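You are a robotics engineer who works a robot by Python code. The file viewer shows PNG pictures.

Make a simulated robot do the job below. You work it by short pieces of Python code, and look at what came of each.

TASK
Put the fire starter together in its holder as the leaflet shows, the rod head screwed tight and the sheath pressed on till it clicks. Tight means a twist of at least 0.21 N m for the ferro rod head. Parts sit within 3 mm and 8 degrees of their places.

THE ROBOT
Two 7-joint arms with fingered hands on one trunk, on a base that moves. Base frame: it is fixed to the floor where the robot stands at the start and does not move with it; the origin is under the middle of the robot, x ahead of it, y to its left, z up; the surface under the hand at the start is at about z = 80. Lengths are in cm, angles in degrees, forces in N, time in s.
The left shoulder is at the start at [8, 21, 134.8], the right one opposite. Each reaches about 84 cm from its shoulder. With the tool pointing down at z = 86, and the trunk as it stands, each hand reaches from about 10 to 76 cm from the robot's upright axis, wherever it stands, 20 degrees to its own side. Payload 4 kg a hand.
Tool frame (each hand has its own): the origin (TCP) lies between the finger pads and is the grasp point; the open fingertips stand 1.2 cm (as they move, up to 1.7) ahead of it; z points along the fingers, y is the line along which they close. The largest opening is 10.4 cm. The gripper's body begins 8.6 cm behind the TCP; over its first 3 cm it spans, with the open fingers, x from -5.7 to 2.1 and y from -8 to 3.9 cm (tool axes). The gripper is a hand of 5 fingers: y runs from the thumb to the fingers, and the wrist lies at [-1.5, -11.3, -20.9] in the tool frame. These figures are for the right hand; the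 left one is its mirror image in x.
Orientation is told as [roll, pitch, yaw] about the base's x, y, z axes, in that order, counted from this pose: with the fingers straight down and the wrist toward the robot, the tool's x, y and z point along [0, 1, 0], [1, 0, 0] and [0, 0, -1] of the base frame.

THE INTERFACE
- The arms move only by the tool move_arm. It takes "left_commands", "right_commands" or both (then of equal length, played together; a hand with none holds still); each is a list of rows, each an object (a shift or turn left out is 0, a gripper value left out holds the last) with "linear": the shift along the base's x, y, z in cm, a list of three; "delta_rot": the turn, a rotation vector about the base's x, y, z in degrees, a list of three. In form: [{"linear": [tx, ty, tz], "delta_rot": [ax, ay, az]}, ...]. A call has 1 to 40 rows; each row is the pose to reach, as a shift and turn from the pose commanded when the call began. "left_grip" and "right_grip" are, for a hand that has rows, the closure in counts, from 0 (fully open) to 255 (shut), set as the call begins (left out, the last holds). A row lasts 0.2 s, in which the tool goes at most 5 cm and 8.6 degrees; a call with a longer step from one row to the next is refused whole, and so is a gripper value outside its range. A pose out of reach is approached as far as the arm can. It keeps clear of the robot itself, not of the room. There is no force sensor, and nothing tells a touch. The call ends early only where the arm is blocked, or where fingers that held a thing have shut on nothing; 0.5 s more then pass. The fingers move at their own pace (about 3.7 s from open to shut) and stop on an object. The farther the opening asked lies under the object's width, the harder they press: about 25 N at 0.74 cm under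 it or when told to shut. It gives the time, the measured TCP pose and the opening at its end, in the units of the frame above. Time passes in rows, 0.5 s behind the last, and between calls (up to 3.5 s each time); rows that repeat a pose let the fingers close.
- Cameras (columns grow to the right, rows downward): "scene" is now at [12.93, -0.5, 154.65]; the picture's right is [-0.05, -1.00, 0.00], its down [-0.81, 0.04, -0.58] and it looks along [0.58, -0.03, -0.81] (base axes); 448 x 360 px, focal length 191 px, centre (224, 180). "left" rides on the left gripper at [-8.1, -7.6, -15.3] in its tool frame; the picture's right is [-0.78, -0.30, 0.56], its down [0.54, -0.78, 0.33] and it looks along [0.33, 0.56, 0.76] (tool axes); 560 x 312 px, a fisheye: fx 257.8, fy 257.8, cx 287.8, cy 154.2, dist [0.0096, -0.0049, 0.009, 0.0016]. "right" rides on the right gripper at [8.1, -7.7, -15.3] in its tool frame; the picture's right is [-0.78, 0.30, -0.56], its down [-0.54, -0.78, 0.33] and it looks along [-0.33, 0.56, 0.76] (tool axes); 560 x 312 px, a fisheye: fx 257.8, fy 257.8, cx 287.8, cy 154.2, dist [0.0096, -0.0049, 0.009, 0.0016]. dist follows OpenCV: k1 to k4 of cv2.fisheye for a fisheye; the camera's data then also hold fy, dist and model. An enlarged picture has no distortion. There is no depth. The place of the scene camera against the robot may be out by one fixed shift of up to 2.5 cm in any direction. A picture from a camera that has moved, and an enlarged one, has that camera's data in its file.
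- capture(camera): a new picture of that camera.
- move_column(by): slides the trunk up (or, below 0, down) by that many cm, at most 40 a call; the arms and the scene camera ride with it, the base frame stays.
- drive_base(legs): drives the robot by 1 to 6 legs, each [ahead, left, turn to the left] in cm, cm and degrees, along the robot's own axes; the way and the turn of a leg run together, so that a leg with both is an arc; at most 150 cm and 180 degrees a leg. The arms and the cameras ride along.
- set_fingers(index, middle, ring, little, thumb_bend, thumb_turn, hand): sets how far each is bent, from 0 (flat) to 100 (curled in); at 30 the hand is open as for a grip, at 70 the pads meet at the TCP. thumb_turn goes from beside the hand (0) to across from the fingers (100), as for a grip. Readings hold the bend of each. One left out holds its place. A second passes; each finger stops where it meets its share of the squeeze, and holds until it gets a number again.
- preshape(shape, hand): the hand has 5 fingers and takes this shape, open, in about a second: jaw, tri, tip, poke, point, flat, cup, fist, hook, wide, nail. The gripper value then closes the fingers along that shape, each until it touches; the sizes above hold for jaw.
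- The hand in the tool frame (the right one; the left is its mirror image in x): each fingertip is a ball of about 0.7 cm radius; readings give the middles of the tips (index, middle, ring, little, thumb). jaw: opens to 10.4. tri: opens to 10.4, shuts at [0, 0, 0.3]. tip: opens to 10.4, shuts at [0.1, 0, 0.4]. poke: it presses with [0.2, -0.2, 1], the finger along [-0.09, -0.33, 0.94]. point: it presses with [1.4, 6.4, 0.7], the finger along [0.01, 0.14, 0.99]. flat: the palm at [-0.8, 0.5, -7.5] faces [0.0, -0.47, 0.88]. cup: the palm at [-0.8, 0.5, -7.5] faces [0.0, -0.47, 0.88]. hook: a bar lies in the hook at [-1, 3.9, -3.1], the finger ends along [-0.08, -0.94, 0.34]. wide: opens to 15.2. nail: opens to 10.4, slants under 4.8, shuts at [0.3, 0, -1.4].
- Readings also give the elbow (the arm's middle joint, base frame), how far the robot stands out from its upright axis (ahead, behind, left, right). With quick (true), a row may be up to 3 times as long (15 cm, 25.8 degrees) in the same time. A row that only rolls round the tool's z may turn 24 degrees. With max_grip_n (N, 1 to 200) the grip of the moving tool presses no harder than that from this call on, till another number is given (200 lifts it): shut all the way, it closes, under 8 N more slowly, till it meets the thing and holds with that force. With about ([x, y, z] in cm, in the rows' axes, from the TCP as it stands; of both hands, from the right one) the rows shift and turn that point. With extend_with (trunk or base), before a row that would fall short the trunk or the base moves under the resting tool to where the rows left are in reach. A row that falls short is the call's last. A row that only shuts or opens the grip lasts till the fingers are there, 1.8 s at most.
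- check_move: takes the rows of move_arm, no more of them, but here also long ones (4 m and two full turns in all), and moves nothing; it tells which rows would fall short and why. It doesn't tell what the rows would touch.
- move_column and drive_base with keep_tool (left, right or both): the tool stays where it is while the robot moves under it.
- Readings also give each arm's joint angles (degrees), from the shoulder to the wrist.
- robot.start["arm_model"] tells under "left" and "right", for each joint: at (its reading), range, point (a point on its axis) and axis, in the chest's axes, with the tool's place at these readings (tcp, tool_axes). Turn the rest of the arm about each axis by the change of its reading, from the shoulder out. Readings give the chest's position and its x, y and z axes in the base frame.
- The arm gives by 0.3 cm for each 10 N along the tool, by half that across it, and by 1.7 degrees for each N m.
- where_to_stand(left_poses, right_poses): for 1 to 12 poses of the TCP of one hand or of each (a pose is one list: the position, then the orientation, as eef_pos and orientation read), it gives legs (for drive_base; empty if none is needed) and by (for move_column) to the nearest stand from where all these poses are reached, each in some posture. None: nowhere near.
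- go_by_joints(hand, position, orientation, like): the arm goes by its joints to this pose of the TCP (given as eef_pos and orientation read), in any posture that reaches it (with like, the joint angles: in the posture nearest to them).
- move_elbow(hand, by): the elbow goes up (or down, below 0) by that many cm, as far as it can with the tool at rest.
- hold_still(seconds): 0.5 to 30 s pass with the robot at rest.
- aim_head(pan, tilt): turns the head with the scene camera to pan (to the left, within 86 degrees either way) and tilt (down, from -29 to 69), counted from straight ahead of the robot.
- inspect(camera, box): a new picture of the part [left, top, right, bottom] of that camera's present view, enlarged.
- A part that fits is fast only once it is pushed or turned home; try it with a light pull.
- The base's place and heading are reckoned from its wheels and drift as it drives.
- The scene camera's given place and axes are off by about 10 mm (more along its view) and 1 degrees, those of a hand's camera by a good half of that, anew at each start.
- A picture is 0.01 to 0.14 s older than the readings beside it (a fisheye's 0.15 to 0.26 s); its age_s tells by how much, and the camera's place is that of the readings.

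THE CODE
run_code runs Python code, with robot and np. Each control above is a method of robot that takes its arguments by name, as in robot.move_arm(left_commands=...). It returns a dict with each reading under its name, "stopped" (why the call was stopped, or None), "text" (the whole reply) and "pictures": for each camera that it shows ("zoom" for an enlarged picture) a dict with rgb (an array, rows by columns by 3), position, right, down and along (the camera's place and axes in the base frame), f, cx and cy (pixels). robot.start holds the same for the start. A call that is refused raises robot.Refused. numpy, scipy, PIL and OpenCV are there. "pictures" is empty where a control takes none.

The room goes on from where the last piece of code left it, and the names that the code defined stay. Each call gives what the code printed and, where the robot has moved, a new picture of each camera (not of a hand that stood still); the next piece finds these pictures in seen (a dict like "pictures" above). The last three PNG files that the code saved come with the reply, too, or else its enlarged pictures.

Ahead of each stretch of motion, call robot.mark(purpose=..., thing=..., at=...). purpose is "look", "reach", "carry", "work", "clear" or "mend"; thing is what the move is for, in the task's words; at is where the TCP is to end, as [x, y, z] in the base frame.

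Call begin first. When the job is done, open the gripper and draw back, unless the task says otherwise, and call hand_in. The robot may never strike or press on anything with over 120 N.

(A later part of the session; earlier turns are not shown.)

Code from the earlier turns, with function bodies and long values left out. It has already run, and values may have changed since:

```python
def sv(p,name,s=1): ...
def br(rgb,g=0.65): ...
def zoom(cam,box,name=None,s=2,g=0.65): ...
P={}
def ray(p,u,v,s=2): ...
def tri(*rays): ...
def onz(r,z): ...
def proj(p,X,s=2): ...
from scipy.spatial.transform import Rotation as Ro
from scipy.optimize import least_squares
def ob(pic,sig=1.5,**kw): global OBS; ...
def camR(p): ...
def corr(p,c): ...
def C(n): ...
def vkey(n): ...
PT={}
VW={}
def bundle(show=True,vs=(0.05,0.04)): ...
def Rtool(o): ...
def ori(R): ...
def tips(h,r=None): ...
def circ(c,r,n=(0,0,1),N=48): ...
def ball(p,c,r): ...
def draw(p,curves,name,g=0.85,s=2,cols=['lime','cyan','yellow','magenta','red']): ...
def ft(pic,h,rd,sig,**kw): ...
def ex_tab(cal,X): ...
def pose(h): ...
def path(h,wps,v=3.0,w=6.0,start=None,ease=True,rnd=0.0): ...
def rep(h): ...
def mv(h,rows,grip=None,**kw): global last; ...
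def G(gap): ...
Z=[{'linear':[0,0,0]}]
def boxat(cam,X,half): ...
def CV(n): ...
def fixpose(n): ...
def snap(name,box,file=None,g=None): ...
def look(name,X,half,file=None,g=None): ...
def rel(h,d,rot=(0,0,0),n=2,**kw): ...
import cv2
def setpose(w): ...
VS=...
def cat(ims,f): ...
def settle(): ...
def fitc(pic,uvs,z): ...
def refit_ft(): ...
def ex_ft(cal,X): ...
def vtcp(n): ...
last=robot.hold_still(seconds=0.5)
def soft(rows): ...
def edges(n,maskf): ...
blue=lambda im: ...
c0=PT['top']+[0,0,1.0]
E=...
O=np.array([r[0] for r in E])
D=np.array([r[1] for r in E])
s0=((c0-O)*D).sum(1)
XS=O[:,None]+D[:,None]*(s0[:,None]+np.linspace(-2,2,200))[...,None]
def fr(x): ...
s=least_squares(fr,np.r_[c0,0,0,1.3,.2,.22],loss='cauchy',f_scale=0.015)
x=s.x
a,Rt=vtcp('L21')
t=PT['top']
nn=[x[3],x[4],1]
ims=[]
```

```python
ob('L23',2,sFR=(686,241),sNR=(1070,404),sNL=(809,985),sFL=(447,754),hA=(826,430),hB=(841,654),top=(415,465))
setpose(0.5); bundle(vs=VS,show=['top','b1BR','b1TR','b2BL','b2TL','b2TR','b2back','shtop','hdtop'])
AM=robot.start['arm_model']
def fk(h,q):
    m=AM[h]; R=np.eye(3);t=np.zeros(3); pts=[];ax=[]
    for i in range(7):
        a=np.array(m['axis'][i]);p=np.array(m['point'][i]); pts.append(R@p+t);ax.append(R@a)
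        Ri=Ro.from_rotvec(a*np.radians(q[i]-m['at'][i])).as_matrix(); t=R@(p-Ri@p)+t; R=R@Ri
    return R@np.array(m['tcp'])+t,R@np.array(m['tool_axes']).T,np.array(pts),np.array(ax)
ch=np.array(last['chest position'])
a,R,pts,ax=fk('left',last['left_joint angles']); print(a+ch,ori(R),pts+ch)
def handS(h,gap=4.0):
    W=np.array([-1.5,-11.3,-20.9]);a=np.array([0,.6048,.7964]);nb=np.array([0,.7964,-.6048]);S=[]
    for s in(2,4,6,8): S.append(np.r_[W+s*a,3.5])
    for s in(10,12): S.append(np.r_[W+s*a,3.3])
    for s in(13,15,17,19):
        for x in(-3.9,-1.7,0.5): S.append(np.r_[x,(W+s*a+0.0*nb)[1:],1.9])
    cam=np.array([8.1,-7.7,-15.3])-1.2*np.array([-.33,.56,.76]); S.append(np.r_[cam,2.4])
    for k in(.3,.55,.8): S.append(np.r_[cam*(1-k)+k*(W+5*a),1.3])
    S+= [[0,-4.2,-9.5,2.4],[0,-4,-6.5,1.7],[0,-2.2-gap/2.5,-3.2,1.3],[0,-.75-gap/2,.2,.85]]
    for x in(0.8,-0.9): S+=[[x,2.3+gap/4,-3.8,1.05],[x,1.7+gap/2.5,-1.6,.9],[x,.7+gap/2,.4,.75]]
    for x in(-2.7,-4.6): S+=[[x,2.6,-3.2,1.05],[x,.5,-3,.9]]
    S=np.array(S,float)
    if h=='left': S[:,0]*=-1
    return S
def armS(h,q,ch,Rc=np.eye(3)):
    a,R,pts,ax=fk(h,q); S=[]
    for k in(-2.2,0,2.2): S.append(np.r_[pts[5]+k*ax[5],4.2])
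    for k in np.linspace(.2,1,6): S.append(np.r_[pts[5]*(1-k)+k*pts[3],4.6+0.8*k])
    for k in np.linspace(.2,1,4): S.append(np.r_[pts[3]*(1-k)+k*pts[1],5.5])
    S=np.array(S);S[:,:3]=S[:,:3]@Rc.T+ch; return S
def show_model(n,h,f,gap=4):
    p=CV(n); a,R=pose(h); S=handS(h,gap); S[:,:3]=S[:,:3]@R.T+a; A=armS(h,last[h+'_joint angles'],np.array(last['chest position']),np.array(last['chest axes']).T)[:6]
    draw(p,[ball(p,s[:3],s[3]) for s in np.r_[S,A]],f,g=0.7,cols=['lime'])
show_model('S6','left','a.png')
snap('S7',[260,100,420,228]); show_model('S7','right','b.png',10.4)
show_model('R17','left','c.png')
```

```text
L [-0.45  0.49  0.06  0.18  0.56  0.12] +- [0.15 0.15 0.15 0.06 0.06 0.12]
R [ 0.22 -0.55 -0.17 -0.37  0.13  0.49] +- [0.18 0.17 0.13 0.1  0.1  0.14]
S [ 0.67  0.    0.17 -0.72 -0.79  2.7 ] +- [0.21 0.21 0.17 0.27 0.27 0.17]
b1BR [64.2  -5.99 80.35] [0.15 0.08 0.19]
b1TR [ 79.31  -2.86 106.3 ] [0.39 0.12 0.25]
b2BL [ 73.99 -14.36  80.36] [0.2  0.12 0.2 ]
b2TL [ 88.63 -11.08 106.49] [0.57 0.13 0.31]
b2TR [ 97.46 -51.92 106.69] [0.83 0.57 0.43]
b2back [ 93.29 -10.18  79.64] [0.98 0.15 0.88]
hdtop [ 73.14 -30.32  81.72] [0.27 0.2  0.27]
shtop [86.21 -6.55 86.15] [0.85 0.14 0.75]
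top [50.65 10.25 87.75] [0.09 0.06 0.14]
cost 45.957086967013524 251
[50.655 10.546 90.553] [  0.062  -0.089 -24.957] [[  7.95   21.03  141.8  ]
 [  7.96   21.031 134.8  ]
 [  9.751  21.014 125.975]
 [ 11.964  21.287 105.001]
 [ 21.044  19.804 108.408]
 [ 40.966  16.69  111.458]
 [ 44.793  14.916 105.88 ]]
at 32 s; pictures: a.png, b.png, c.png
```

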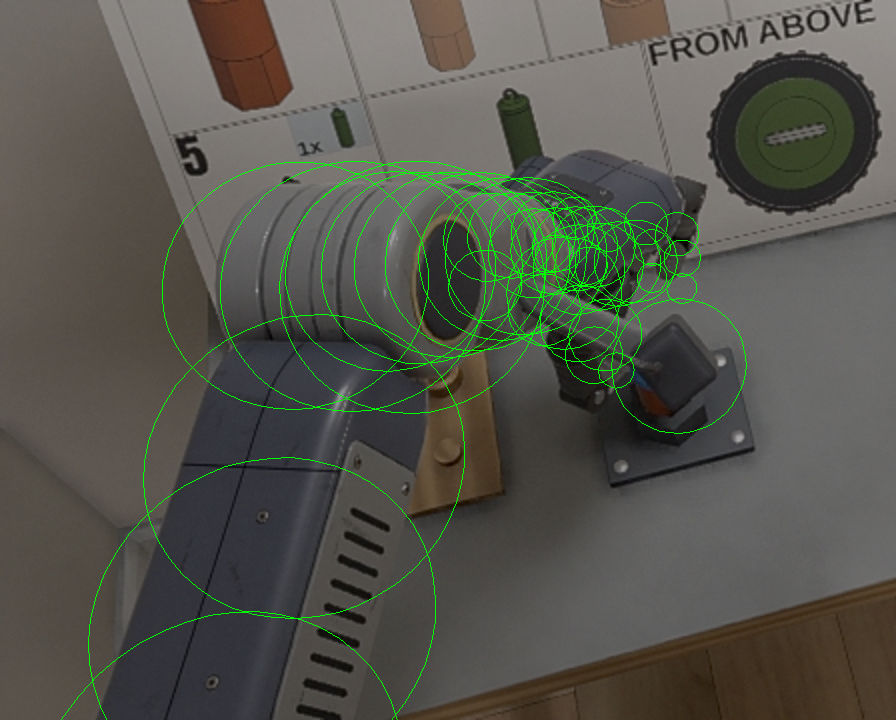

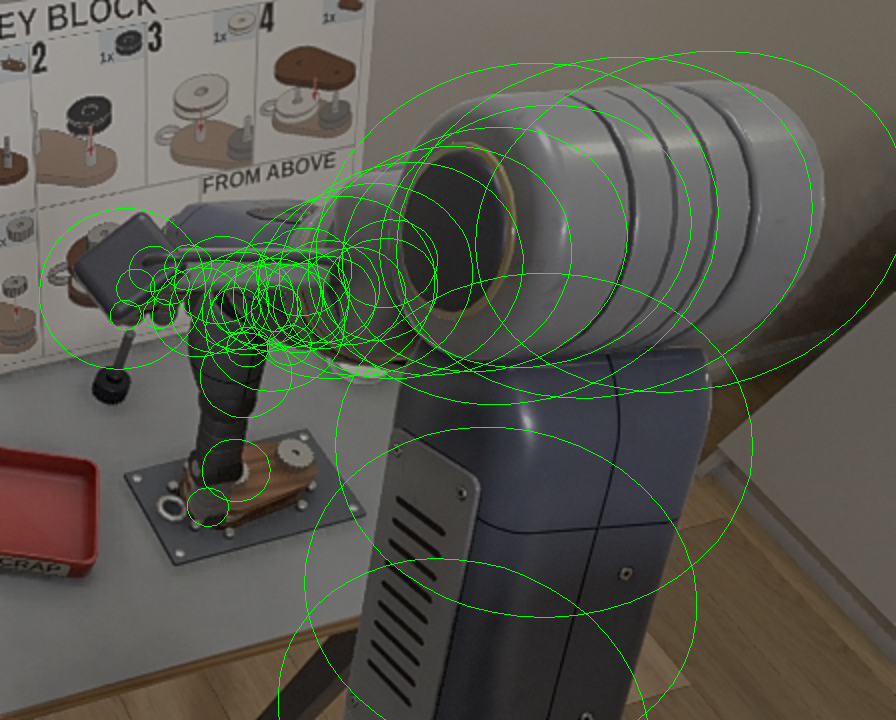

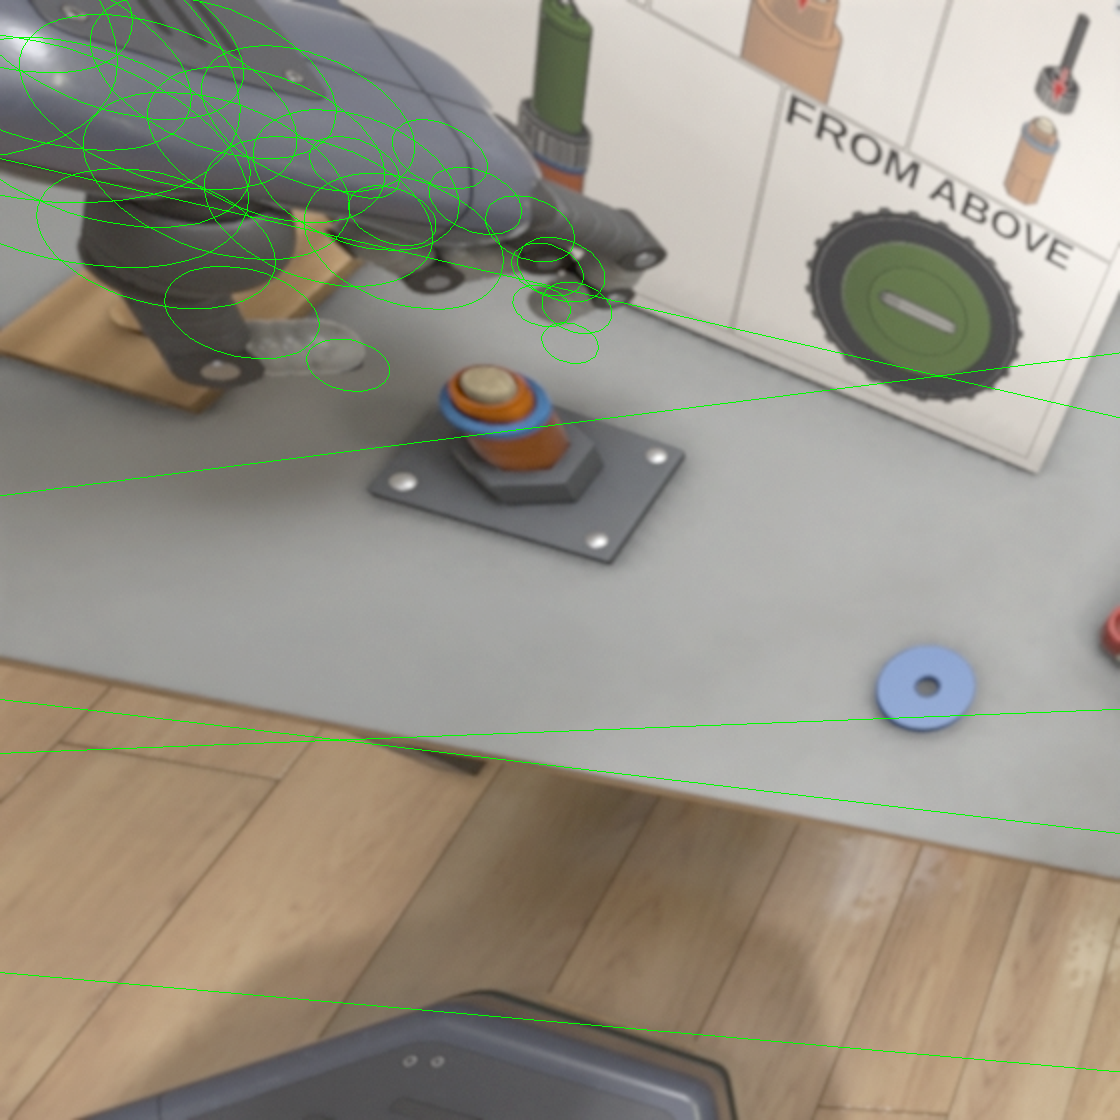

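```python
def handS(h,gap=4.0):
    W=np.array([-1.5,-11.3,-20.9]);a=np.array([0,.6048,.7964]);S=[]
    for s in(2,4,6,8,9.5): S.append(np.r_[W+s*a,3.3])
    for k in np.linspace(0,1,5):
        for x in(-3.9,-1.7,0.4): S.append([x,-5+7.1*k,-12.4+4.2*k,2.1-0.3*k])
    cam=np.array([8.1,-7.7,-15.3])-1.0*np.array([-.33,.56,.76]); S.append(np.r_[cam,2.1])
    for k in(.25,.45,.65): S.append(np.r_[cam*(1-k)+k*(W+6*a),1.3])
    S+= [[0,-4.4,-9.8,2.2],[0,-4.4,-6.8,1.7],[0,-3-gap/3,-3.2,1.3],[0,-.75-gap/2,.2,.85]]
    for x in(0.9,-0.9): S+=[[x,2.9+gap/8,-6,1.1],[x,3+gap/4,-3.8,1.05],[x,1.9+gap/2.3,-1.5,.9],[x,.7+gap/2,.4,.75]]
    for x in(-2.7,-4.6): S+=[[x,2.6,-3.6,1.05],[x,.5,-3.5,.9]]
    S=np.array(S,float)
    if h=='left': S[:,0]*=-1
    return S
def armS(h,q,ch,Rc=np.eye(3)):
    a,R,pts,ax=fk(h,q); S=[]
    for k in(-1.7,0,1.7): S.append(np.r_[pts[5]+k*ax[5],3.7])
    for k in np.linspace(.2,1,6): S.append(np.r_[pts[5]*(1-k)+k*pts[3],4.0+1*k])
    for k in np.linspace(.2,1,4): S.append(np.r_[pts[3]*(1-k)+k*pts[1],5.5])
    S=np.array(S);S[:,:3]=S[:,:3]@Rc.T+ch; return S
hd=PT['hdtop']
for z in (81.7,82.0): print(z,'head',fitc('R3',[(405,600),(465,538),(567,655),(510,724)],z),'base',fitc('R3',[(333,660),(365,735),(440,770)],z-1.7),onz(ray(CV('L3'),640,145),z))
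def closez(r,xy):
    o,d=r; s=((np.array(xy)-o[:2])@d[:2])/(d[:2]@d[:2]); return (o+s*d).round(2)
print('rod tip',closez(ray(CV('S2'),610,45),hd[:2]))
print('sheath base',fitc('R2',[(400,710),(430,763),(485,783),(518,770)],80.0),'top',fitc('R2',[(545,435),(585,405),(678,485),(640,527)],86.2))
print('wall',onz(ray(CV('R2'),300,287),80),onz(ray(CV('R2'),990,695),80),'b2back',onz(ray(CV('R2'),815,641),80.3))
print('front edge',onz(ray(CV('R6'),0,888),80),onz(ray(CV('R6'),940,1075),80))
print('eyelet',onz(ray(CV('R2'),627,470),86.5),onz(ray(CV('R2'),622,440),86.5))
print('b1',onz(ray(CV('R0'),156,745),80.3),onz(ray(CV('Sz1'),32,196),106.4))
snap('S8',[215,130,255,162],'a.png');look('R18',[86.2,-6.5,85],22,'b.png'); snap('S9',[190,120,235,156],'c.png')
```

```text
81.7 head (array([ 73.23, -30.4 ]), 2.87) base (array([ 73.07, -30.34]), 2.95) [ 73.1  -30.32  81.7 ]
82.0 head (array([ 73.  , -30.27]), 2.85) base (array([ 72.85, -30.22]), 2.94) [ 72.86 -30.05  82.  ]
rod tip [ 73.14 -30.33  87.47]
sheath base (array([86.02, -6.6 ]), 2.06) top (array([86.09, -6.6 ]), 2.11)
wall [91.78 -0.53 80.  ] [ 94.7  -13.11  80.  ] b2back [ 92.57 -10.19  80.3 ]
front edge [42.23 -7.17 80.  ] [ 48.67 -36.01  80.  ]
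eyelet [85.89 -6.82 86.5 ] [86.33 -6.51 86.5 ]
b1 [55.39 35.14 80.3 ] [ 70.32  38.3  106.4 ]
at 32 s; pictures: a.png, b.png, c.png
```

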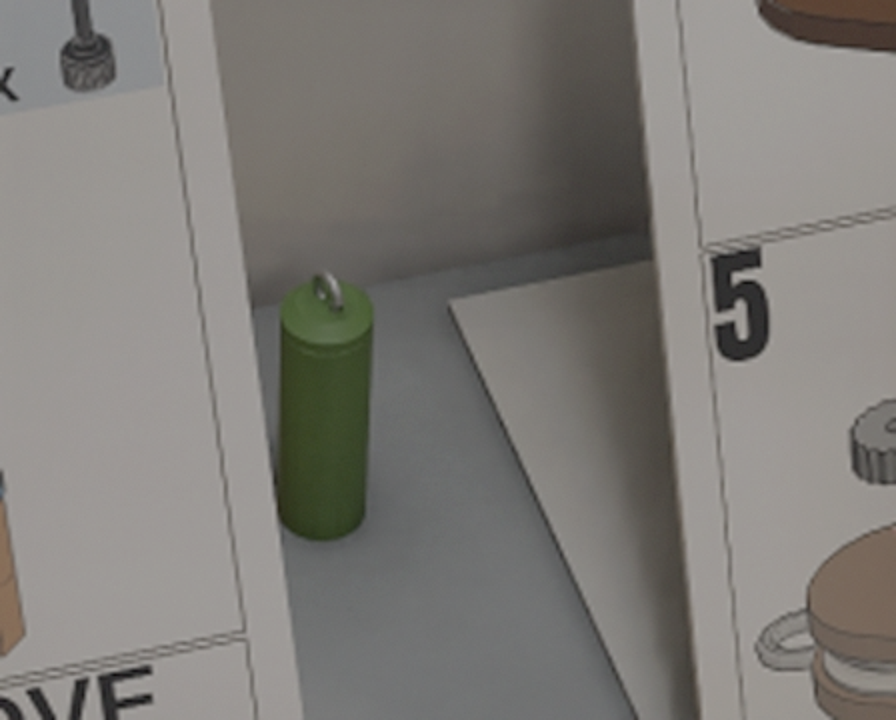

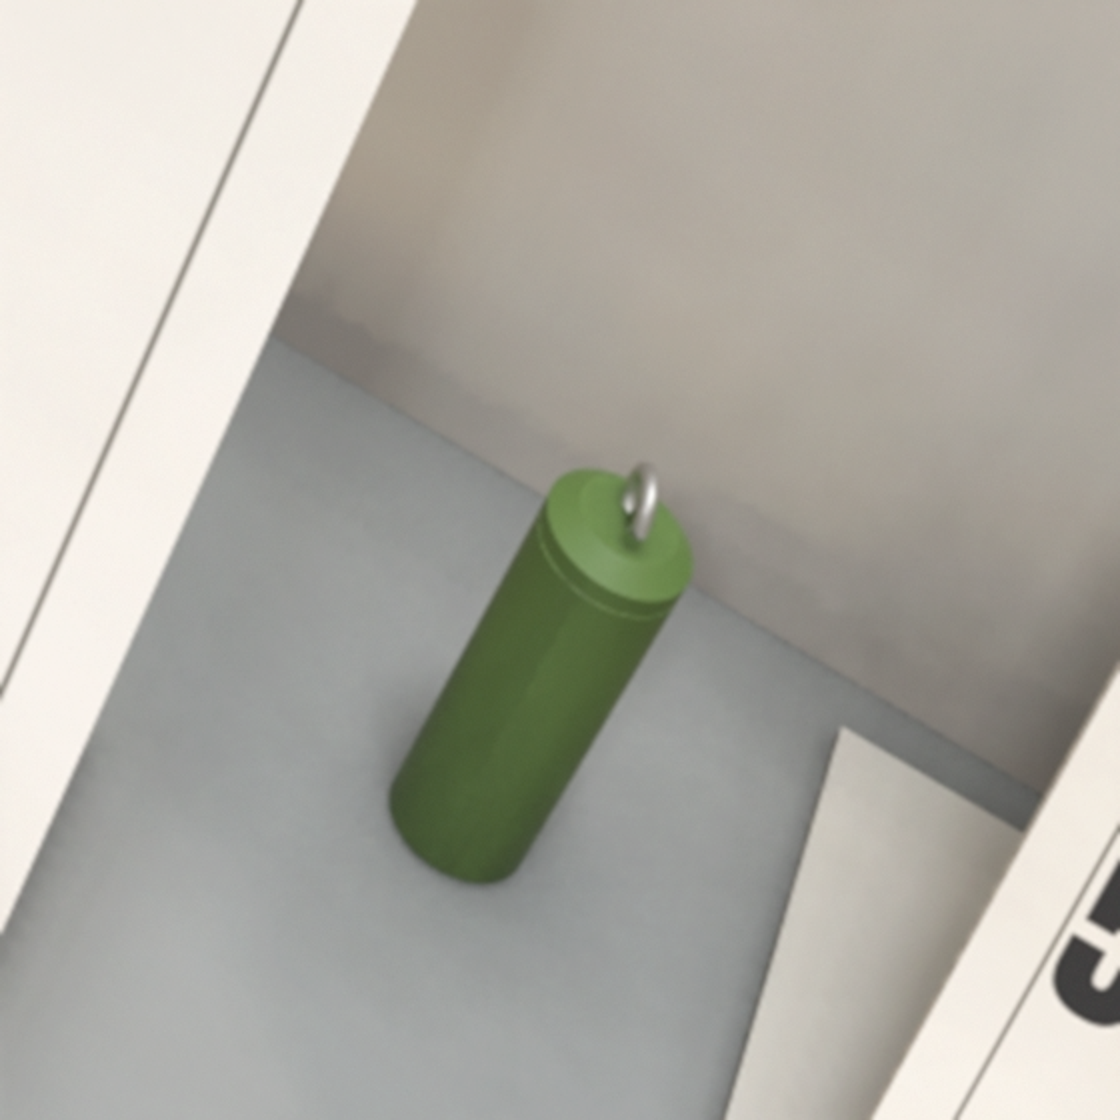

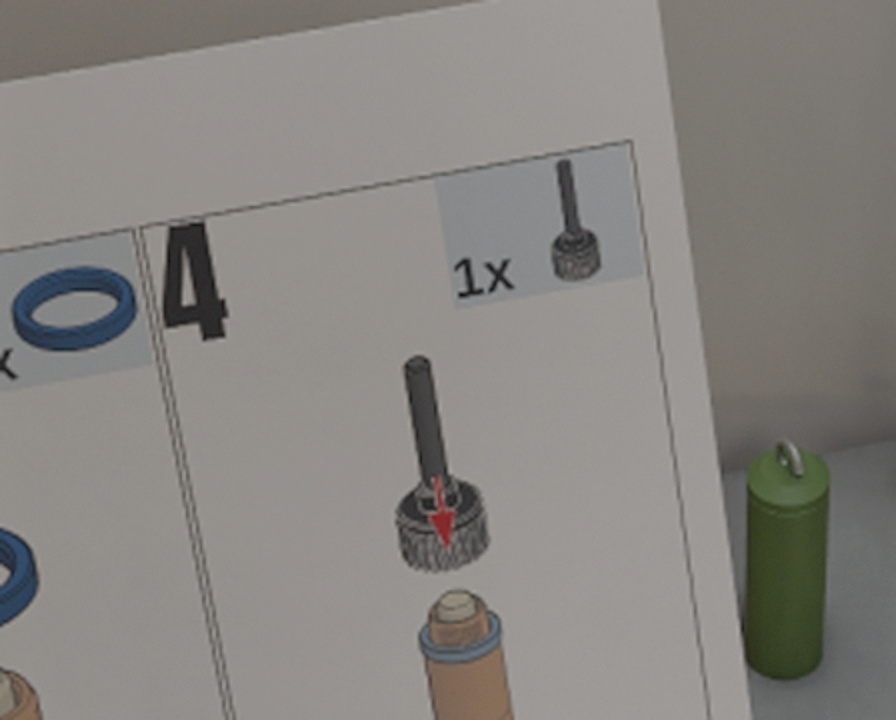

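```python
th=np.radians(12.3); U=np.array([np.cos(th),np.sin(th),0]); V=np.array([-np.sin(th),np.cos(th),0]); Zv=np.array([0,0,1.])
def rectd(X,o,e1,e2):
    l1,l2=np.linalg.norm(e1),np.linalg.norm(e2);q=X-o
    a=np.clip(q@e1/l1,0,l1);b=np.clip(q@e2/l2,0,l2)
    return np.linalg.norm(q-a[:,None]*e1/l1-b[:,None]*e2/l2,axis=1)
def envd(S):
    X=S[:,:3]; bk=0.2*U
    d=np.array([rectd(X,PT['b1BR']+bk,PT['b1TR']-PT['b1BR'],42*V)-.2,rectd(X,PT['b2BL']+bk,PT['b2TL']-PT['b2BL'],-42*V)-.2,90-X@U,X[:,2]-80])-S[:,3]
    return d
def place(S,a,R): S=S.copy();S[:,:3]=S[:,:3]@R.T+a;return S
SH=np.array([86.05,-6.6,85.2])
res=[]
for h in('left','right'):
    S=handS(h,4.0)
    for yaw in range(-120,131,5):
        for roll in range(-80,81,5):
            R=Rtool([roll,0,yaw]); d=envd(place(S,SH,R))
            if d.min()<0.5: continue
            best=(-9,)
            for el in(5,15,30,45,60,90):
                for az in(-15,0,15):
                    dr=Ro.from_euler('z',az,degrees=True).apply(-U)*np.cos(np.radians(el))+Zv*np.sin(np.radians(el))
                    m=envd(np.concatenate([place(S,SH+dr*s,R) for s in np.arange(0,30,1.0)])).min()
                    if m>best[0]: best=(round(m,2),el,az)
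            res.append((h,yaw,roll,round(d.min(),2),best))
res.sort(key=lambda r:-r[4][0])
for r in res[:14]: print(r)
print()
for r in [r for r in res if abs(r[2])<=10][:20]: print(r)
print()
for r in [r for r in res if r[0]=='right'][:8]: print(r)
```

```text
('left', 25, 0, np.float64(1.39), (np.float64(1.05), 30, 15))
('left', 30, 0, np.float64(0.96), (np.float64(0.96), 45, 15))
('left', 35, -5, np.float64(1.23), (np.float64(0.93), 15, 15))
('left', 15, 5, np.float64(1.21), (np.float64(0.88), 60, 15))
('left', 20, 5, np.float64(0.77), (np.float64(0.77), 60, 15))
('right', 55, -25, np.float64(0.91), (np.float64(0.77), 90, 15))
('left', 30, -5, np.float64(1.21), (np.float64(0.64), 15, 15))
('left', 5, 10, np.float64(0.84), (np.float64(0.61), 90, 15))
('left', 20, 0, np.float64(1.2), (np.float64(0.6), 30, 15))
('right', 50, -25, np.float64(0.93), (np.float64(0.58), 90, 15))
('right', 45, -20, np.float64(0.56), (np.float64(0.56), 90, -15))
('left', 40, -10, np.float64(1.36), (np.float64(0.55), 5, 15))
('left', 10, 5, np.float64(1.27), (np.float64(0.52), 60, 15))
('right', 65, -30, np.float64(0.95), (np.float64(0.52), 90, -15))

('left', 25, 0, np.float64(1.39), (np.float64(1.05), 30, 15))
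('left', 30, 0, np.float64(0.96), (np.float64(0.96), 45, 15))
('left', 35, -5, np.float64(1.23), (np.float64(0.93), 15, 15))
('left', 15, 5, np.float64(1.21), (np.float64(0.88), 60, 15))
('left', 20, 5, np.float64(0.77), (np.float64(0.77), 60, 15))
('left', 30, -5, np.float64(1.21), (np.float64(0.64), 15, 15))
('left', 5, 10, np.float64(0.84), (np.float64(0.61), 90, 15))
('left', 20, 0, np.float64(1.2), (np.float64(0.6), 30, 15))
('left', 40, -10, np.float64(1.36), (np.float64(0.55), 5, 15))
('left', 10, 5, np.float64(1.27), (np.float64(0.52), 60, 15))
('left', 10, 10, np.float64(0.58), (np.float64(0.51), 90, -15))
('left', 45, -10, np.float64(0.68), (np.float64(0.41), 15, 15))
('left', 0, 10, np.float64(1.13), (np.float64(0.31), 90, -15))
('left', 35, -10, np.float64(0.64), (np.float64(0.27), 5, 15))
('left', 25, -5, np.float64(0.5), (np.float64(0.26), 5, 15))
('left', 15, 0, np.float64(0.54), (np.float64(0.23), 30, 15))
('left', 5, 5, np.float64(0.63), (np.float64(0.17), 60, 15))
('left', -5, 10, np.float64(0.66), (np.float64(0.09), 90, 15))
('left', -105, 10, np.float64(0.74), (np.float64(-1.88), 60, 15))

('right', 55, -25, np.float64(0.91), (np.float64(0.77), 90, 15))
('right', 50, -25, np.float64(0.93), (np.float64(0.58), 90, 15))
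('right', 45, -20, np.float64(0.56), (np.float64(0.56), 90, -15))
('right', 65, -30, np.float64(0.95), (np.float64(0.52), 90, -15))
('right', 55, -30, np.float64(1.22), (np.float64(0.47), 45, 15))
('right', 50, -30, np.float64(0.71), (np.float64(0.46), 30, 15))
('right', 60, -30, np.float64(1.43), (np.float64(0.4), 90, -15))
('right', -20, -45, np.float64(0.51), (np.float64(0.31), 90, -15))
at 32 s; pictures: none, as the robot has not moved
```

```python
def ik(h,pos,R,ch,q0,Rc=np.eye(3),we=0.02):
    m=AM[h]; lo,hi=np.array(m['range']).T; pos=Rc.T@(np.array(pos)-ch); R=Rc.T@R; q=np.array(q0,float)
    for it in range(60):
        a,Rq,pts,ax=fk(h,q); e=np.r_[pos-a,20*Ro.from_matrix(R@Rq.T).as_rotvec()]
        J=np.r_[np.cross(ax,a-pts).T,20*ax.T]
        Ji=J.T@np.linalg.inv(J@J.T+0.5*np.eye(6)); N=np.eye(7)-np.linalg.pinv(J)@J
        g=np.zeros(7); g[2]=-np.radians(q[2])*0.7
        dq=np.degrees(Ji@e+N@g); dq*=min(1,15/max(1e-9,np.abs(dq).max())); q=q+dq
        if np.abs(dq).max()<0.05: break
    return q,np.linalg.norm(e),pts[3]@Rc.T+ch
q0=last['left_joint angles']
for ch in ([18,-35,134.8],[19,-38,134.8],[16,-35,130]):
    ch=np.array(ch,float); print(ch)
    for nm,pos,yaws in(('head',[73.1,-30.3,81.3],[-20,30]),('sheath',SH,[25]),('screw+',[50.6,10.3,88],[45,90,130,150,165]),('screw-',[50.6,10.3,88],[0,-40,-60,-75]),('place',[50.6,10.3,101],[45,97])):
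        q=q0
        for y in yaws:
            q,e,el=ik('left',pos,Rtool([0,0,y]),ch,q); print('  ',nm,y,q.round(0),round(e,2),el.round(0),'arm clr',envd(armS('left',q,ch)).min().round(1))
```

```text
[ 18.  -35.  134.8]
   head -20 [-16.  21.  -0.  57.   3. -42.  -5.] 0.0 [ 34. -17. 106.] arm clr 17.7
   head 30 [-29.  29.   0.  47. -36. -61.  73.] 0.0 [ 37. -20. 108.] arm clr 17.5
   sheath 25 [  5.  46.   0.  28. -19. -40.  31.] 0.0 [ 46. -12. 113.] arm clr 2.8
   screw+ 45 [ 48.  -9.   0. 101.   2. -56.  -3.] 0.0 [ 21. -19. 105.] arm clr 20.4
   screw+ 90 [ 29.  -2.  -0.  96. -33. -76.  64.] 0.0 [ 23. -16. 105.] arm clr 19.9
   screw+ 130 [  25.   12.    0.   81.  -37. -102.  100.] 0.0 [ 30. -12. 105.] arm clr 15.1
   screw+ 150 [  27.   20.    0.   72.  -33. -111.  116.] 0.0 [ 33. -10. 106.] arm clr 12.2
   screw+ 165 [  29.   25.    0.   66.  -28. -116.  129.] 0.0 [ 35.  -9. 107.] arm clr 10.5
   screw- 0 [ 62.   3.   0.  92.  33. -77. -65.] 0.0 [ 25. -15. 105.] arm clr 19.8
   screw- -40 [ 62.  17.  -0.  75.  36. -99. -98.] 0.0 [ 29.  -8. 106.] arm clr 20.6
   screw- -60 [  60.   24.   -0.   66.   33. -108. -114.] 0.0 [ 31.  -5. 107.] arm clr 20.6
   screw- -75 [  57.   29.   -0.   60.   29. -113. -126.] 0.0 [ 33.  -3. 108.] arm clr 18.0
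   place 45 [ 48.   1.   0. 119.   2. -84.  -2.] 0.0 [ 25. -15. 105.] arm clr 19.8
   place 97 [  28.   10.   -0.  111.  -35. -103.   56.] 0.0 [ 28. -13. 105.] arm clr 19.9
[ 19.  -38.  134.8]
   head -20 [-12.  18.  -0.  62.   7. -43. -11.] 0.0 [ 34. -19. 106.] arm clr 17.8
   head 30 [-26.  24.   0.  54. -35. -60.  69.] 0.0 [ 36. -21. 107.] arm clr 17.6
   sheath 25 [  8.  44.   0.  31. -16. -40.  26.] 0.0 [ 46. -14. 112.] arm clr 2.8
   screw+ 45 [ 54.  -5.   0.  99.   6. -57. -11.] 0.0 [ 24. -21. 105.] arm clr 20.1
   screw+ 90 [ 36.  -1.  -0.  95. -31. -73.  58.] 0.0 [ 25. -18. 105.] arm clr 19.8
   screw+ 130 [ 30.  13.   0.  80. -37. -98.  96.] 0.0 [ 31. -14. 105.] arm clr 15.0
   screw+ 150 [  32.   21.    0.   71.  -34. -108.  112.] 0.0 [ 34. -12. 106.] arm clr 12.1
   screw+ 165 [  34.   26.    0.   64.  -30. -113.  125.] 0.0 [ 36. -11. 107.] arm clr 10.4
   screw- 0 [ 66.   7.   0.  87.  34. -80. -69.] 0.0 [ 27. -16. 105.] arm clr 19.8
   screw- -40 [  66.   22.   -0.   70.   36. -100. -102.] 0.0 [ 31.  -9. 106.] arm clr 21.2
   screw- -60 [  63.   29.   -0.   60.   32. -108. -118.] 0.0 [ 32.  -6. 108.] arm clr 20.5
   screw- -75 [  60.   33.   -0.   54.   27. -112. -130.] 0.0 [ 34.  -4. 109.] arm clr 17.9
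   place 45 [ 54.   5.   0. 116.   5. -84.  -8.] 0.0 [ 27. -17. 105.] arm clr 19.8
   place 97 [  34.   11.   -0.  109.  -33. -100.   51.] 0.0 [ 30. -15. 105.] arm clr 20.0
[ 16. -35. 130.]
   head -20 [-16.  25.  -0.  62.   3. -50.  -6.] 0.0 [ 34. -17. 102.] arm clr 16.9
   head 30 [-28.  31.   0.  53. -34. -66.  67.] 0.0 [ 36. -21. 103.] arm clr 17.6
   sheath 25 [  4.  50.   0.  30. -17. -46.  29.] 0.0 [ 45. -12. 109.] arm clr 2.8
   screw+ 45 [ 44.  -4.   0. 107.  -1. -66.   1.] 0.0 [ 21. -17. 100.] arm clr 15.2
   screw+ 90 [ 27.   3.  -0. 100. -33. -85.  60.] 0.0 [ 24. -14. 100.] arm clr 15.0
   screw+ 130 [  24.   18.    0.   84.  -38. -109.   96.] 0.0 [ 30. -11. 101.] arm clr 15.0
   screw+ 150 [  26.   25.    0.   75.  -34. -118.  113.] 0.0 [ 33.  -9. 102.] arm clr 12.1
   screw+ 165 [  28.   29.    0.   68.  -29. -123.  126.] 0.0 [ 35.  -8. 103.] arm clr 10.4
   screw- 0 [ 59.   6.   0.  97.  31. -83. -57.] 0.0 [ 24. -13. 100.] arm clr 15.0
   screw- -40 [  60.   21.   -0.   80.   38. -105.  -91.] 0.0 [ 28.  -6. 101.] arm clr 16.3
   screw- -60 [  57.   28.   -0.   71.   35. -113. -107.] 0.0 [ 30.  -4. 103.] arm clr 17.5
   screw- -75 [  55.   32.   -0.   65.   32. -118. -120.] 0.0 [ 32.  -2. 104.] arm clr 18.2
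   place 45 [ 44.  11.   0. 121.  -1. -95.   0.] 0.0 [ 27. -11. 100.] arm clr 15.2
   place 97 [  26.   19.   -0.  111.  -38. -112.   51.] 0.0 [ 31. -11. 101.] arm clr 16.1
at 32 s; pictures: none, as the robot has not moved
```

```python
snap('S10',[224,180,448,360],'a.png',g=0.5); snap('R19',[130,170,420,312],'b.png')
a,R=pose('left'); S=handS('left',4.2)
print([envd(place(S,a+k*np.array([20,-37,0]),R)).min().round(1) for k in np.linspace(0,1,11)])
print(last['stands out'])
```

```text
[np.float64(9.3), np.float64(8.9), np.float64(7.9), np.float64(6.9), np.float64(5.9), np.float64(4.9), np.float64(4.8), np.float64(7.0), np.float64(8.4), np.float64(7.4), np.float64(6.4)]
[57.1, 27.0, 27.5, 27.8]
at 32 s; pictures: a.png, b.png
```

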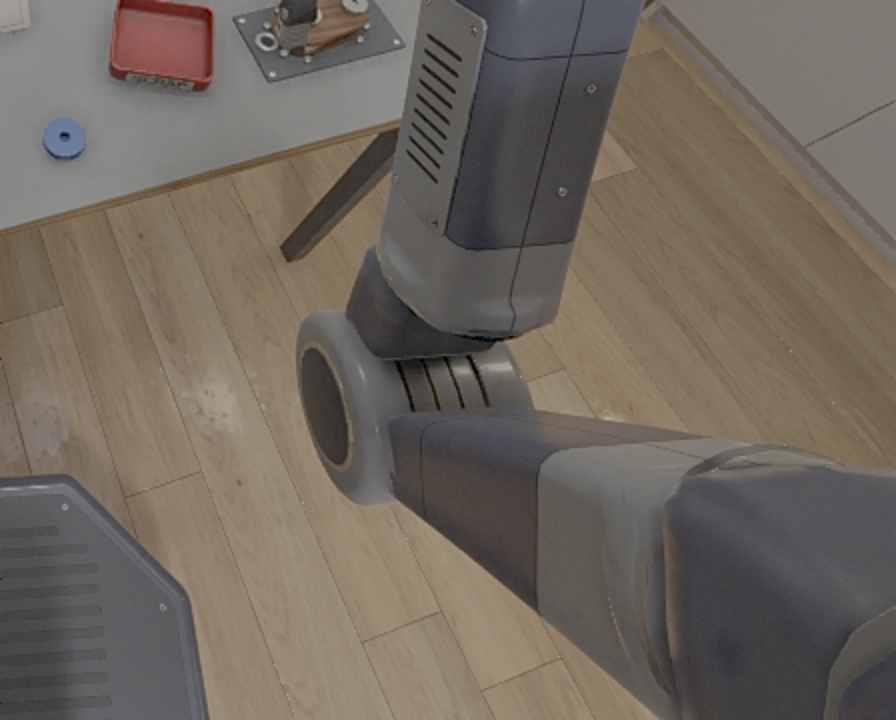

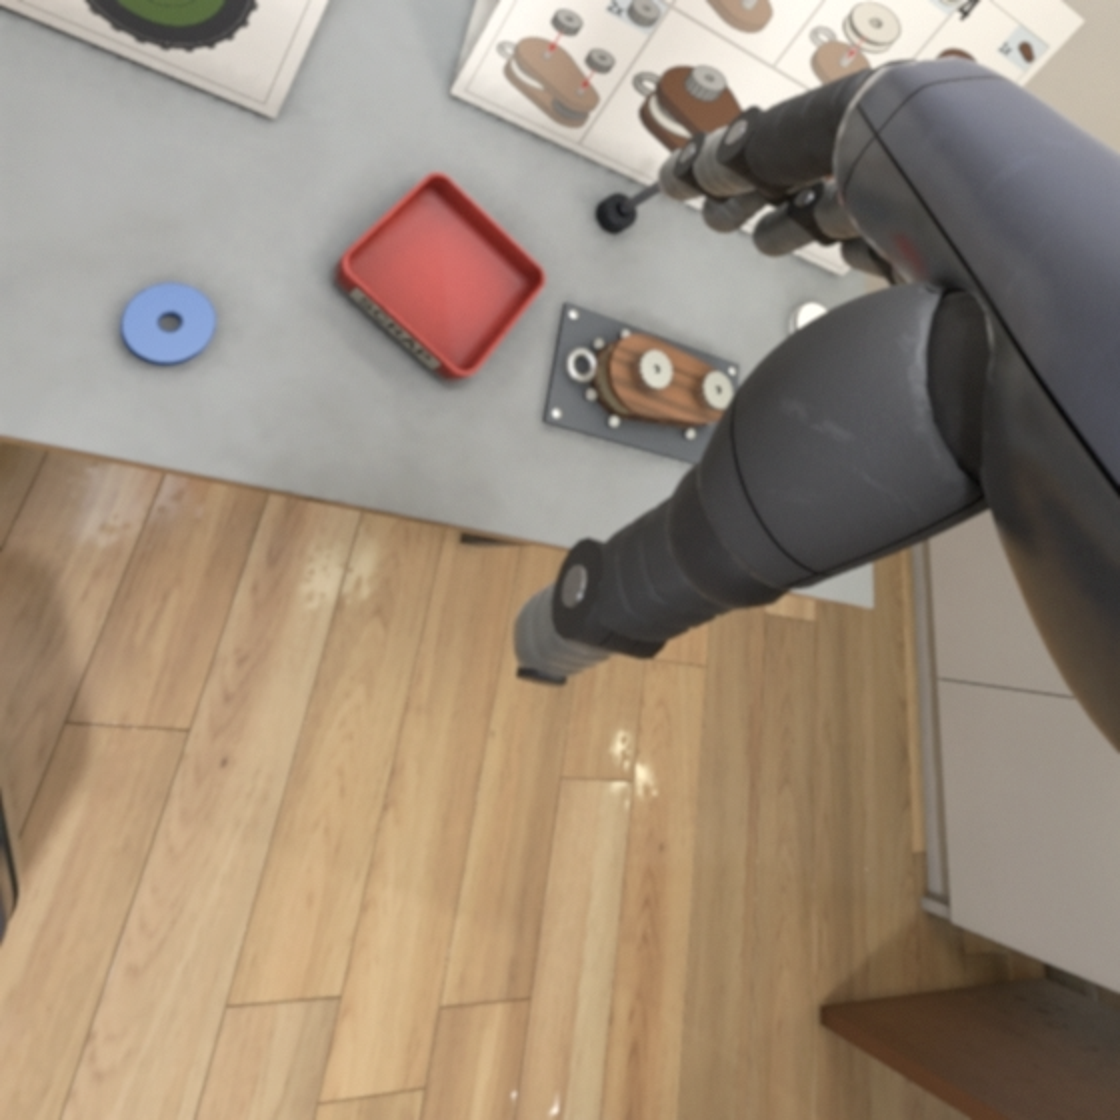

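```python
print(onz(ray(CV('R19'),823,1020),0),onz(ray(CV('S10'),290,260),0))
robot.mark(purpose='reach',thing='ferro rod head',at=[73.1,-30.3,81.4])
last=robot.drive_base(legs=[[20,-37,0]]); rep('left'); print(last['robot x, y, heading'],last['chest axes'])
last=robot.preshape(shape='tri',hand='left'); rep('left')
look('L24',[73.1,-30.3,83],50,'a.png')
```

```text
[  15.4 -154.8    0. ] [ 59.81 -59.66   0.  ]
t 34.6 stop None left [70.68, -26.35, 90.36] [-0.1, 0.1, -24.8] gap 4.18
  tips [[-0.18, 2.76, -1.41], [0.86, -0.43, -4.72], [2.49, -0.69, -5.63], [3.7, -0.85, -6.2], [-0.16, -2.86, -1.51]] bend [63.0, 93.0, 95.0, 96.0, 42.0, 100.0]
  joints [-0.5, 11.3, -8.3, 87.3, 12.4, -63.0, -17.9] elbow [31.88, -16.15, 105.04] chest [20.19, -37.09, 134.82]
[19.98, -37.07, -0.0] [[1.0, 0.0029, -0.0014], [-0.0029, 1.0, -0.0015], [0.0014, 0.0015, 1.0]]
t 35.5 stop None left [70.81, -26.62, 90.39] [-0.1, 0.2, -24.8] gap 9.22
  tips [[-0.71, 5.78, 0.28], [0.88, 5.26, 0.42], [2.49, -0.69, -5.63], [3.7, -0.85, -6.2], [-0.14, -5.79, 0.2]] bend [32.0, 35.0, 95.0, 96.0, 35.0, 98.0]
  joints [-0.5, 11.4, -8.3, 87.2, 12.5, -63.0, -17.9] elbow [31.88, -16.15, 105.04] chest [20.2, -37.19, 134.69]
at 36 s; pictures: scene, right, left, a.png
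```

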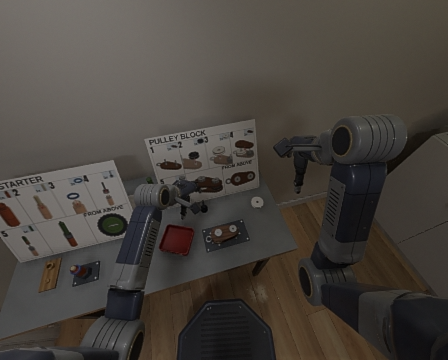

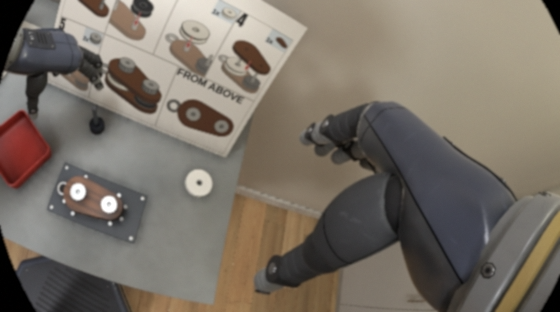

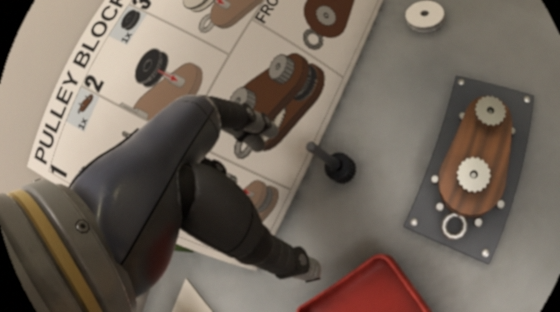

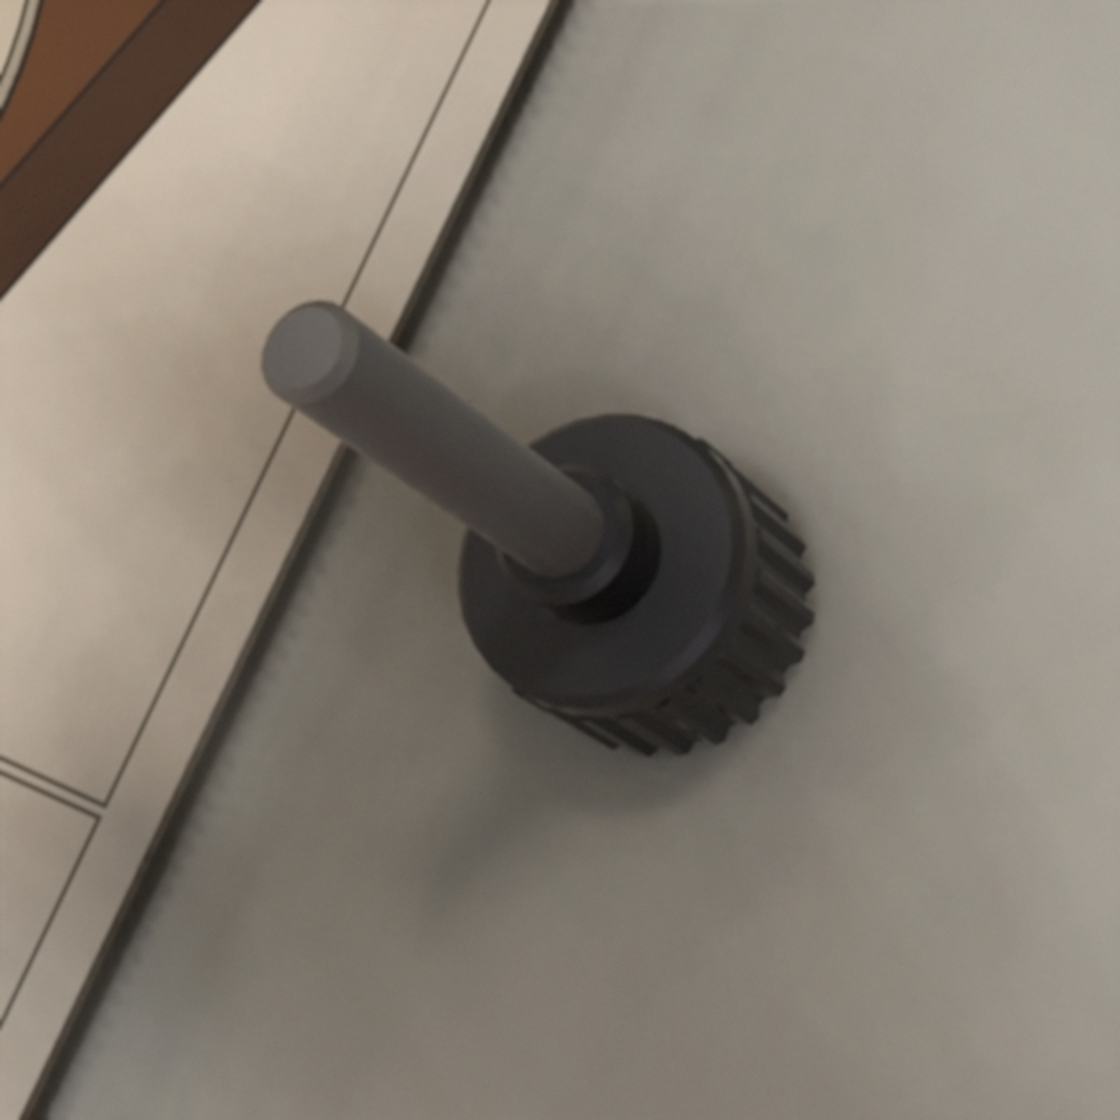

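```python
snap('L25',[400,70,540,270],'a.png'); snap('R20',[40,95,160,245],'b.png'); snap('S11',[175,190,255,254],'c.png')
```

```text
at 36 s; pictures: a.png, b.png, c.png
```

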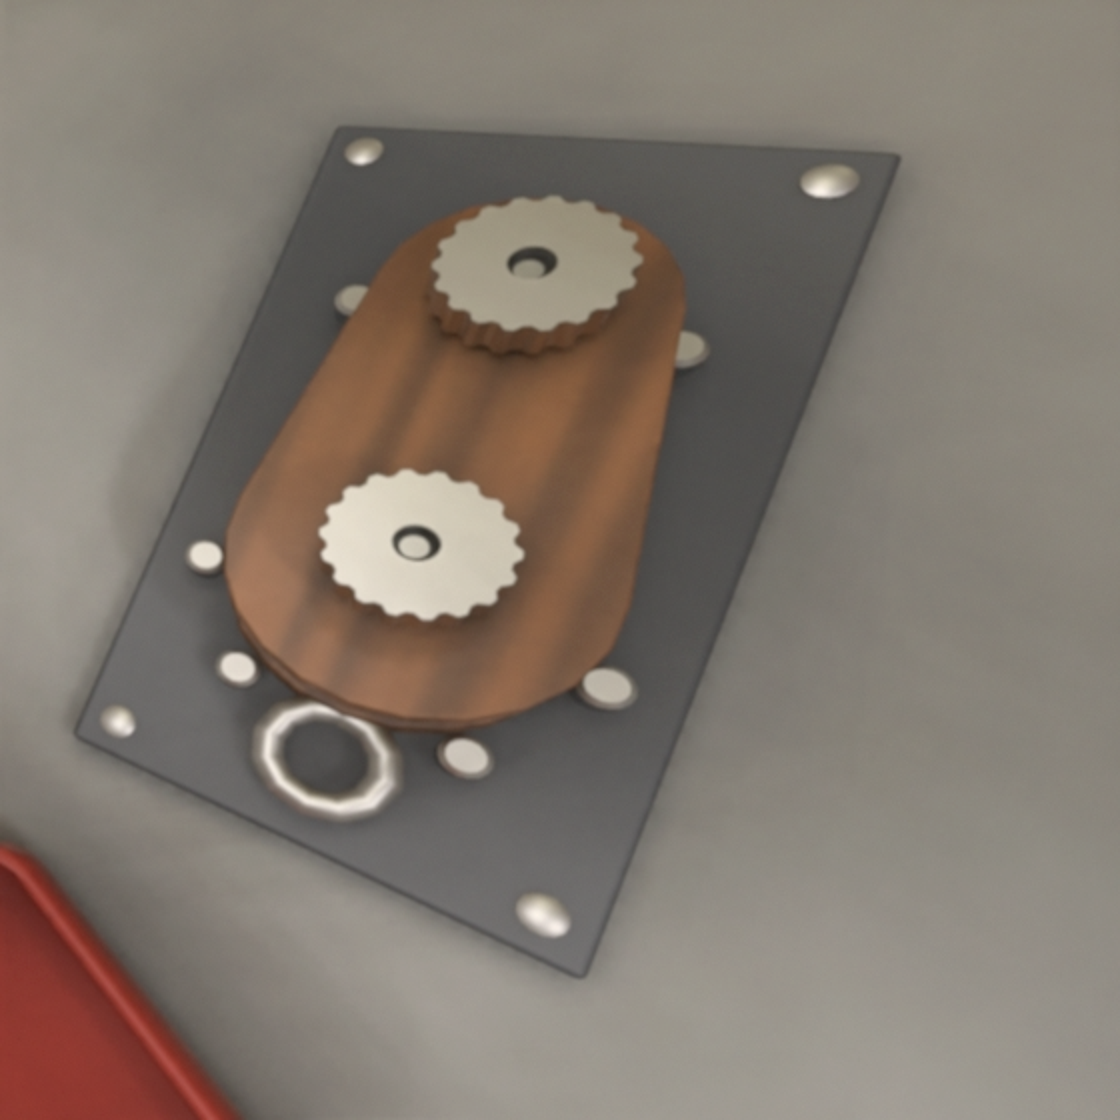

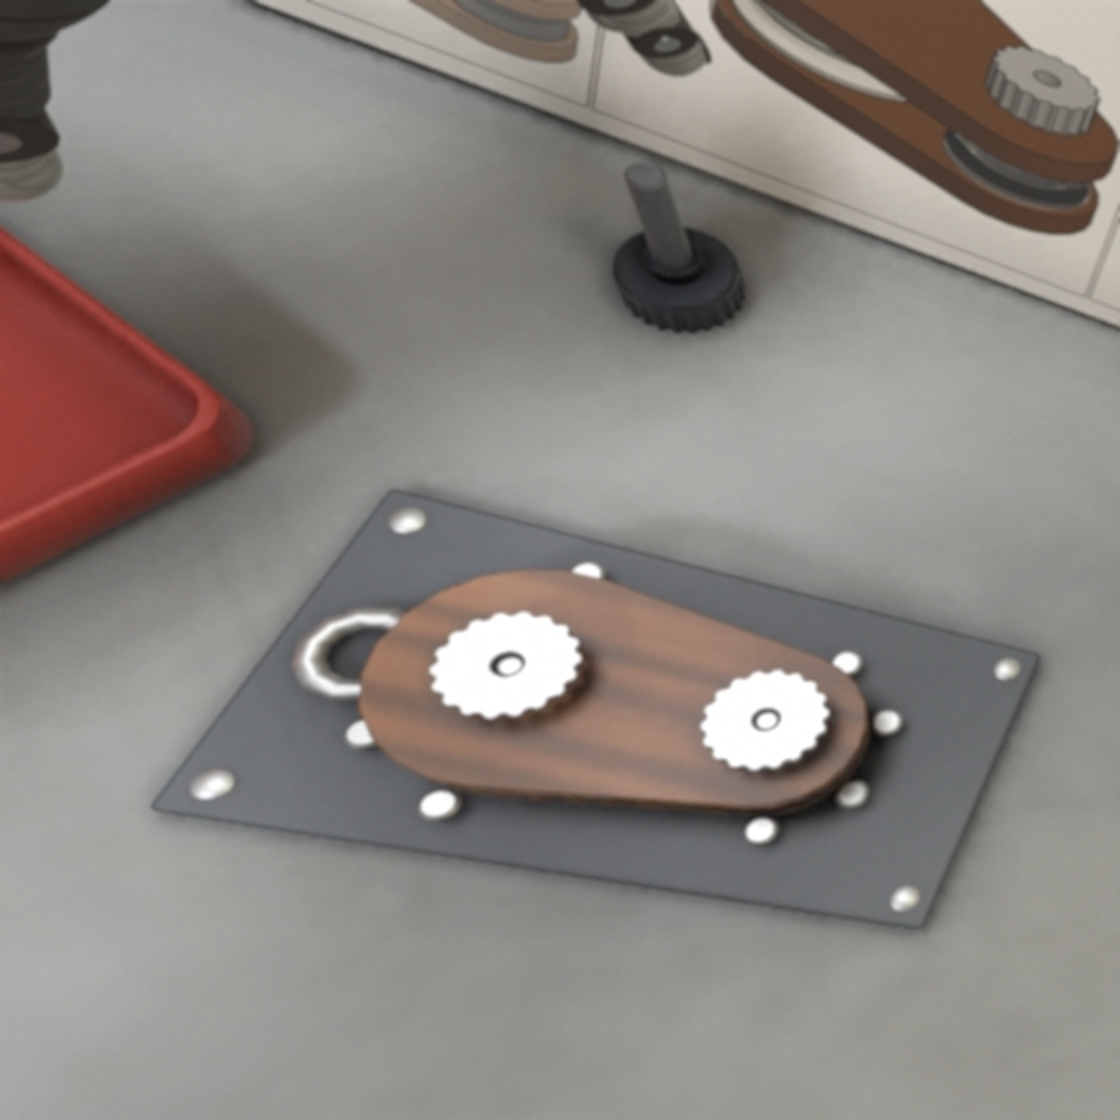

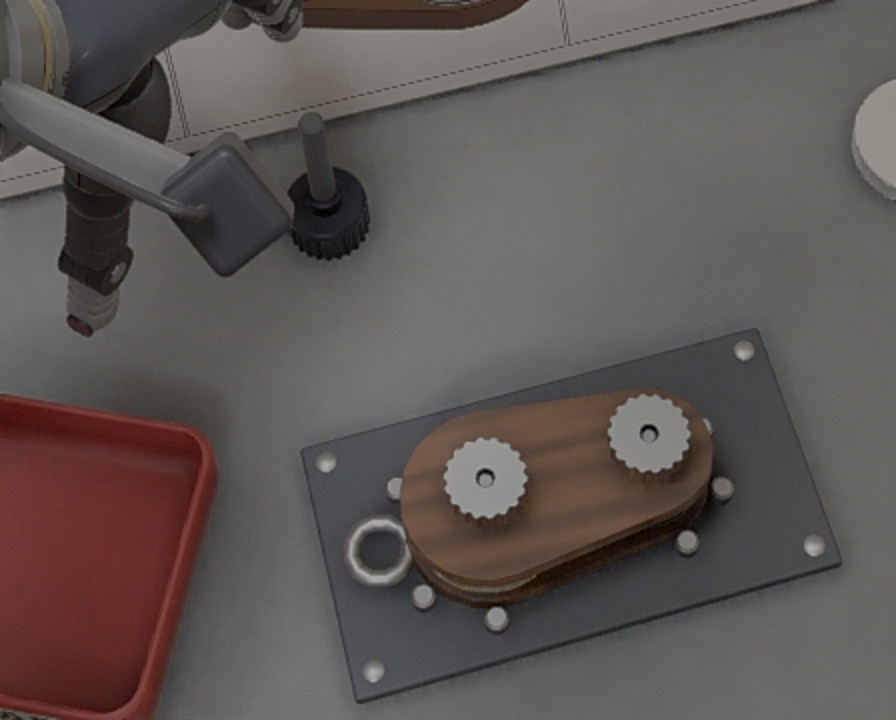

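```python
snap('S12',[60,250,110,290],'a.png'); snap('S13',[95,112,265,248],'b.png'); look('R21',[73.1,-30.3,83],26,'c.png')
```

```text
at 36 s; pictures: a.png, b.png, c.png
```

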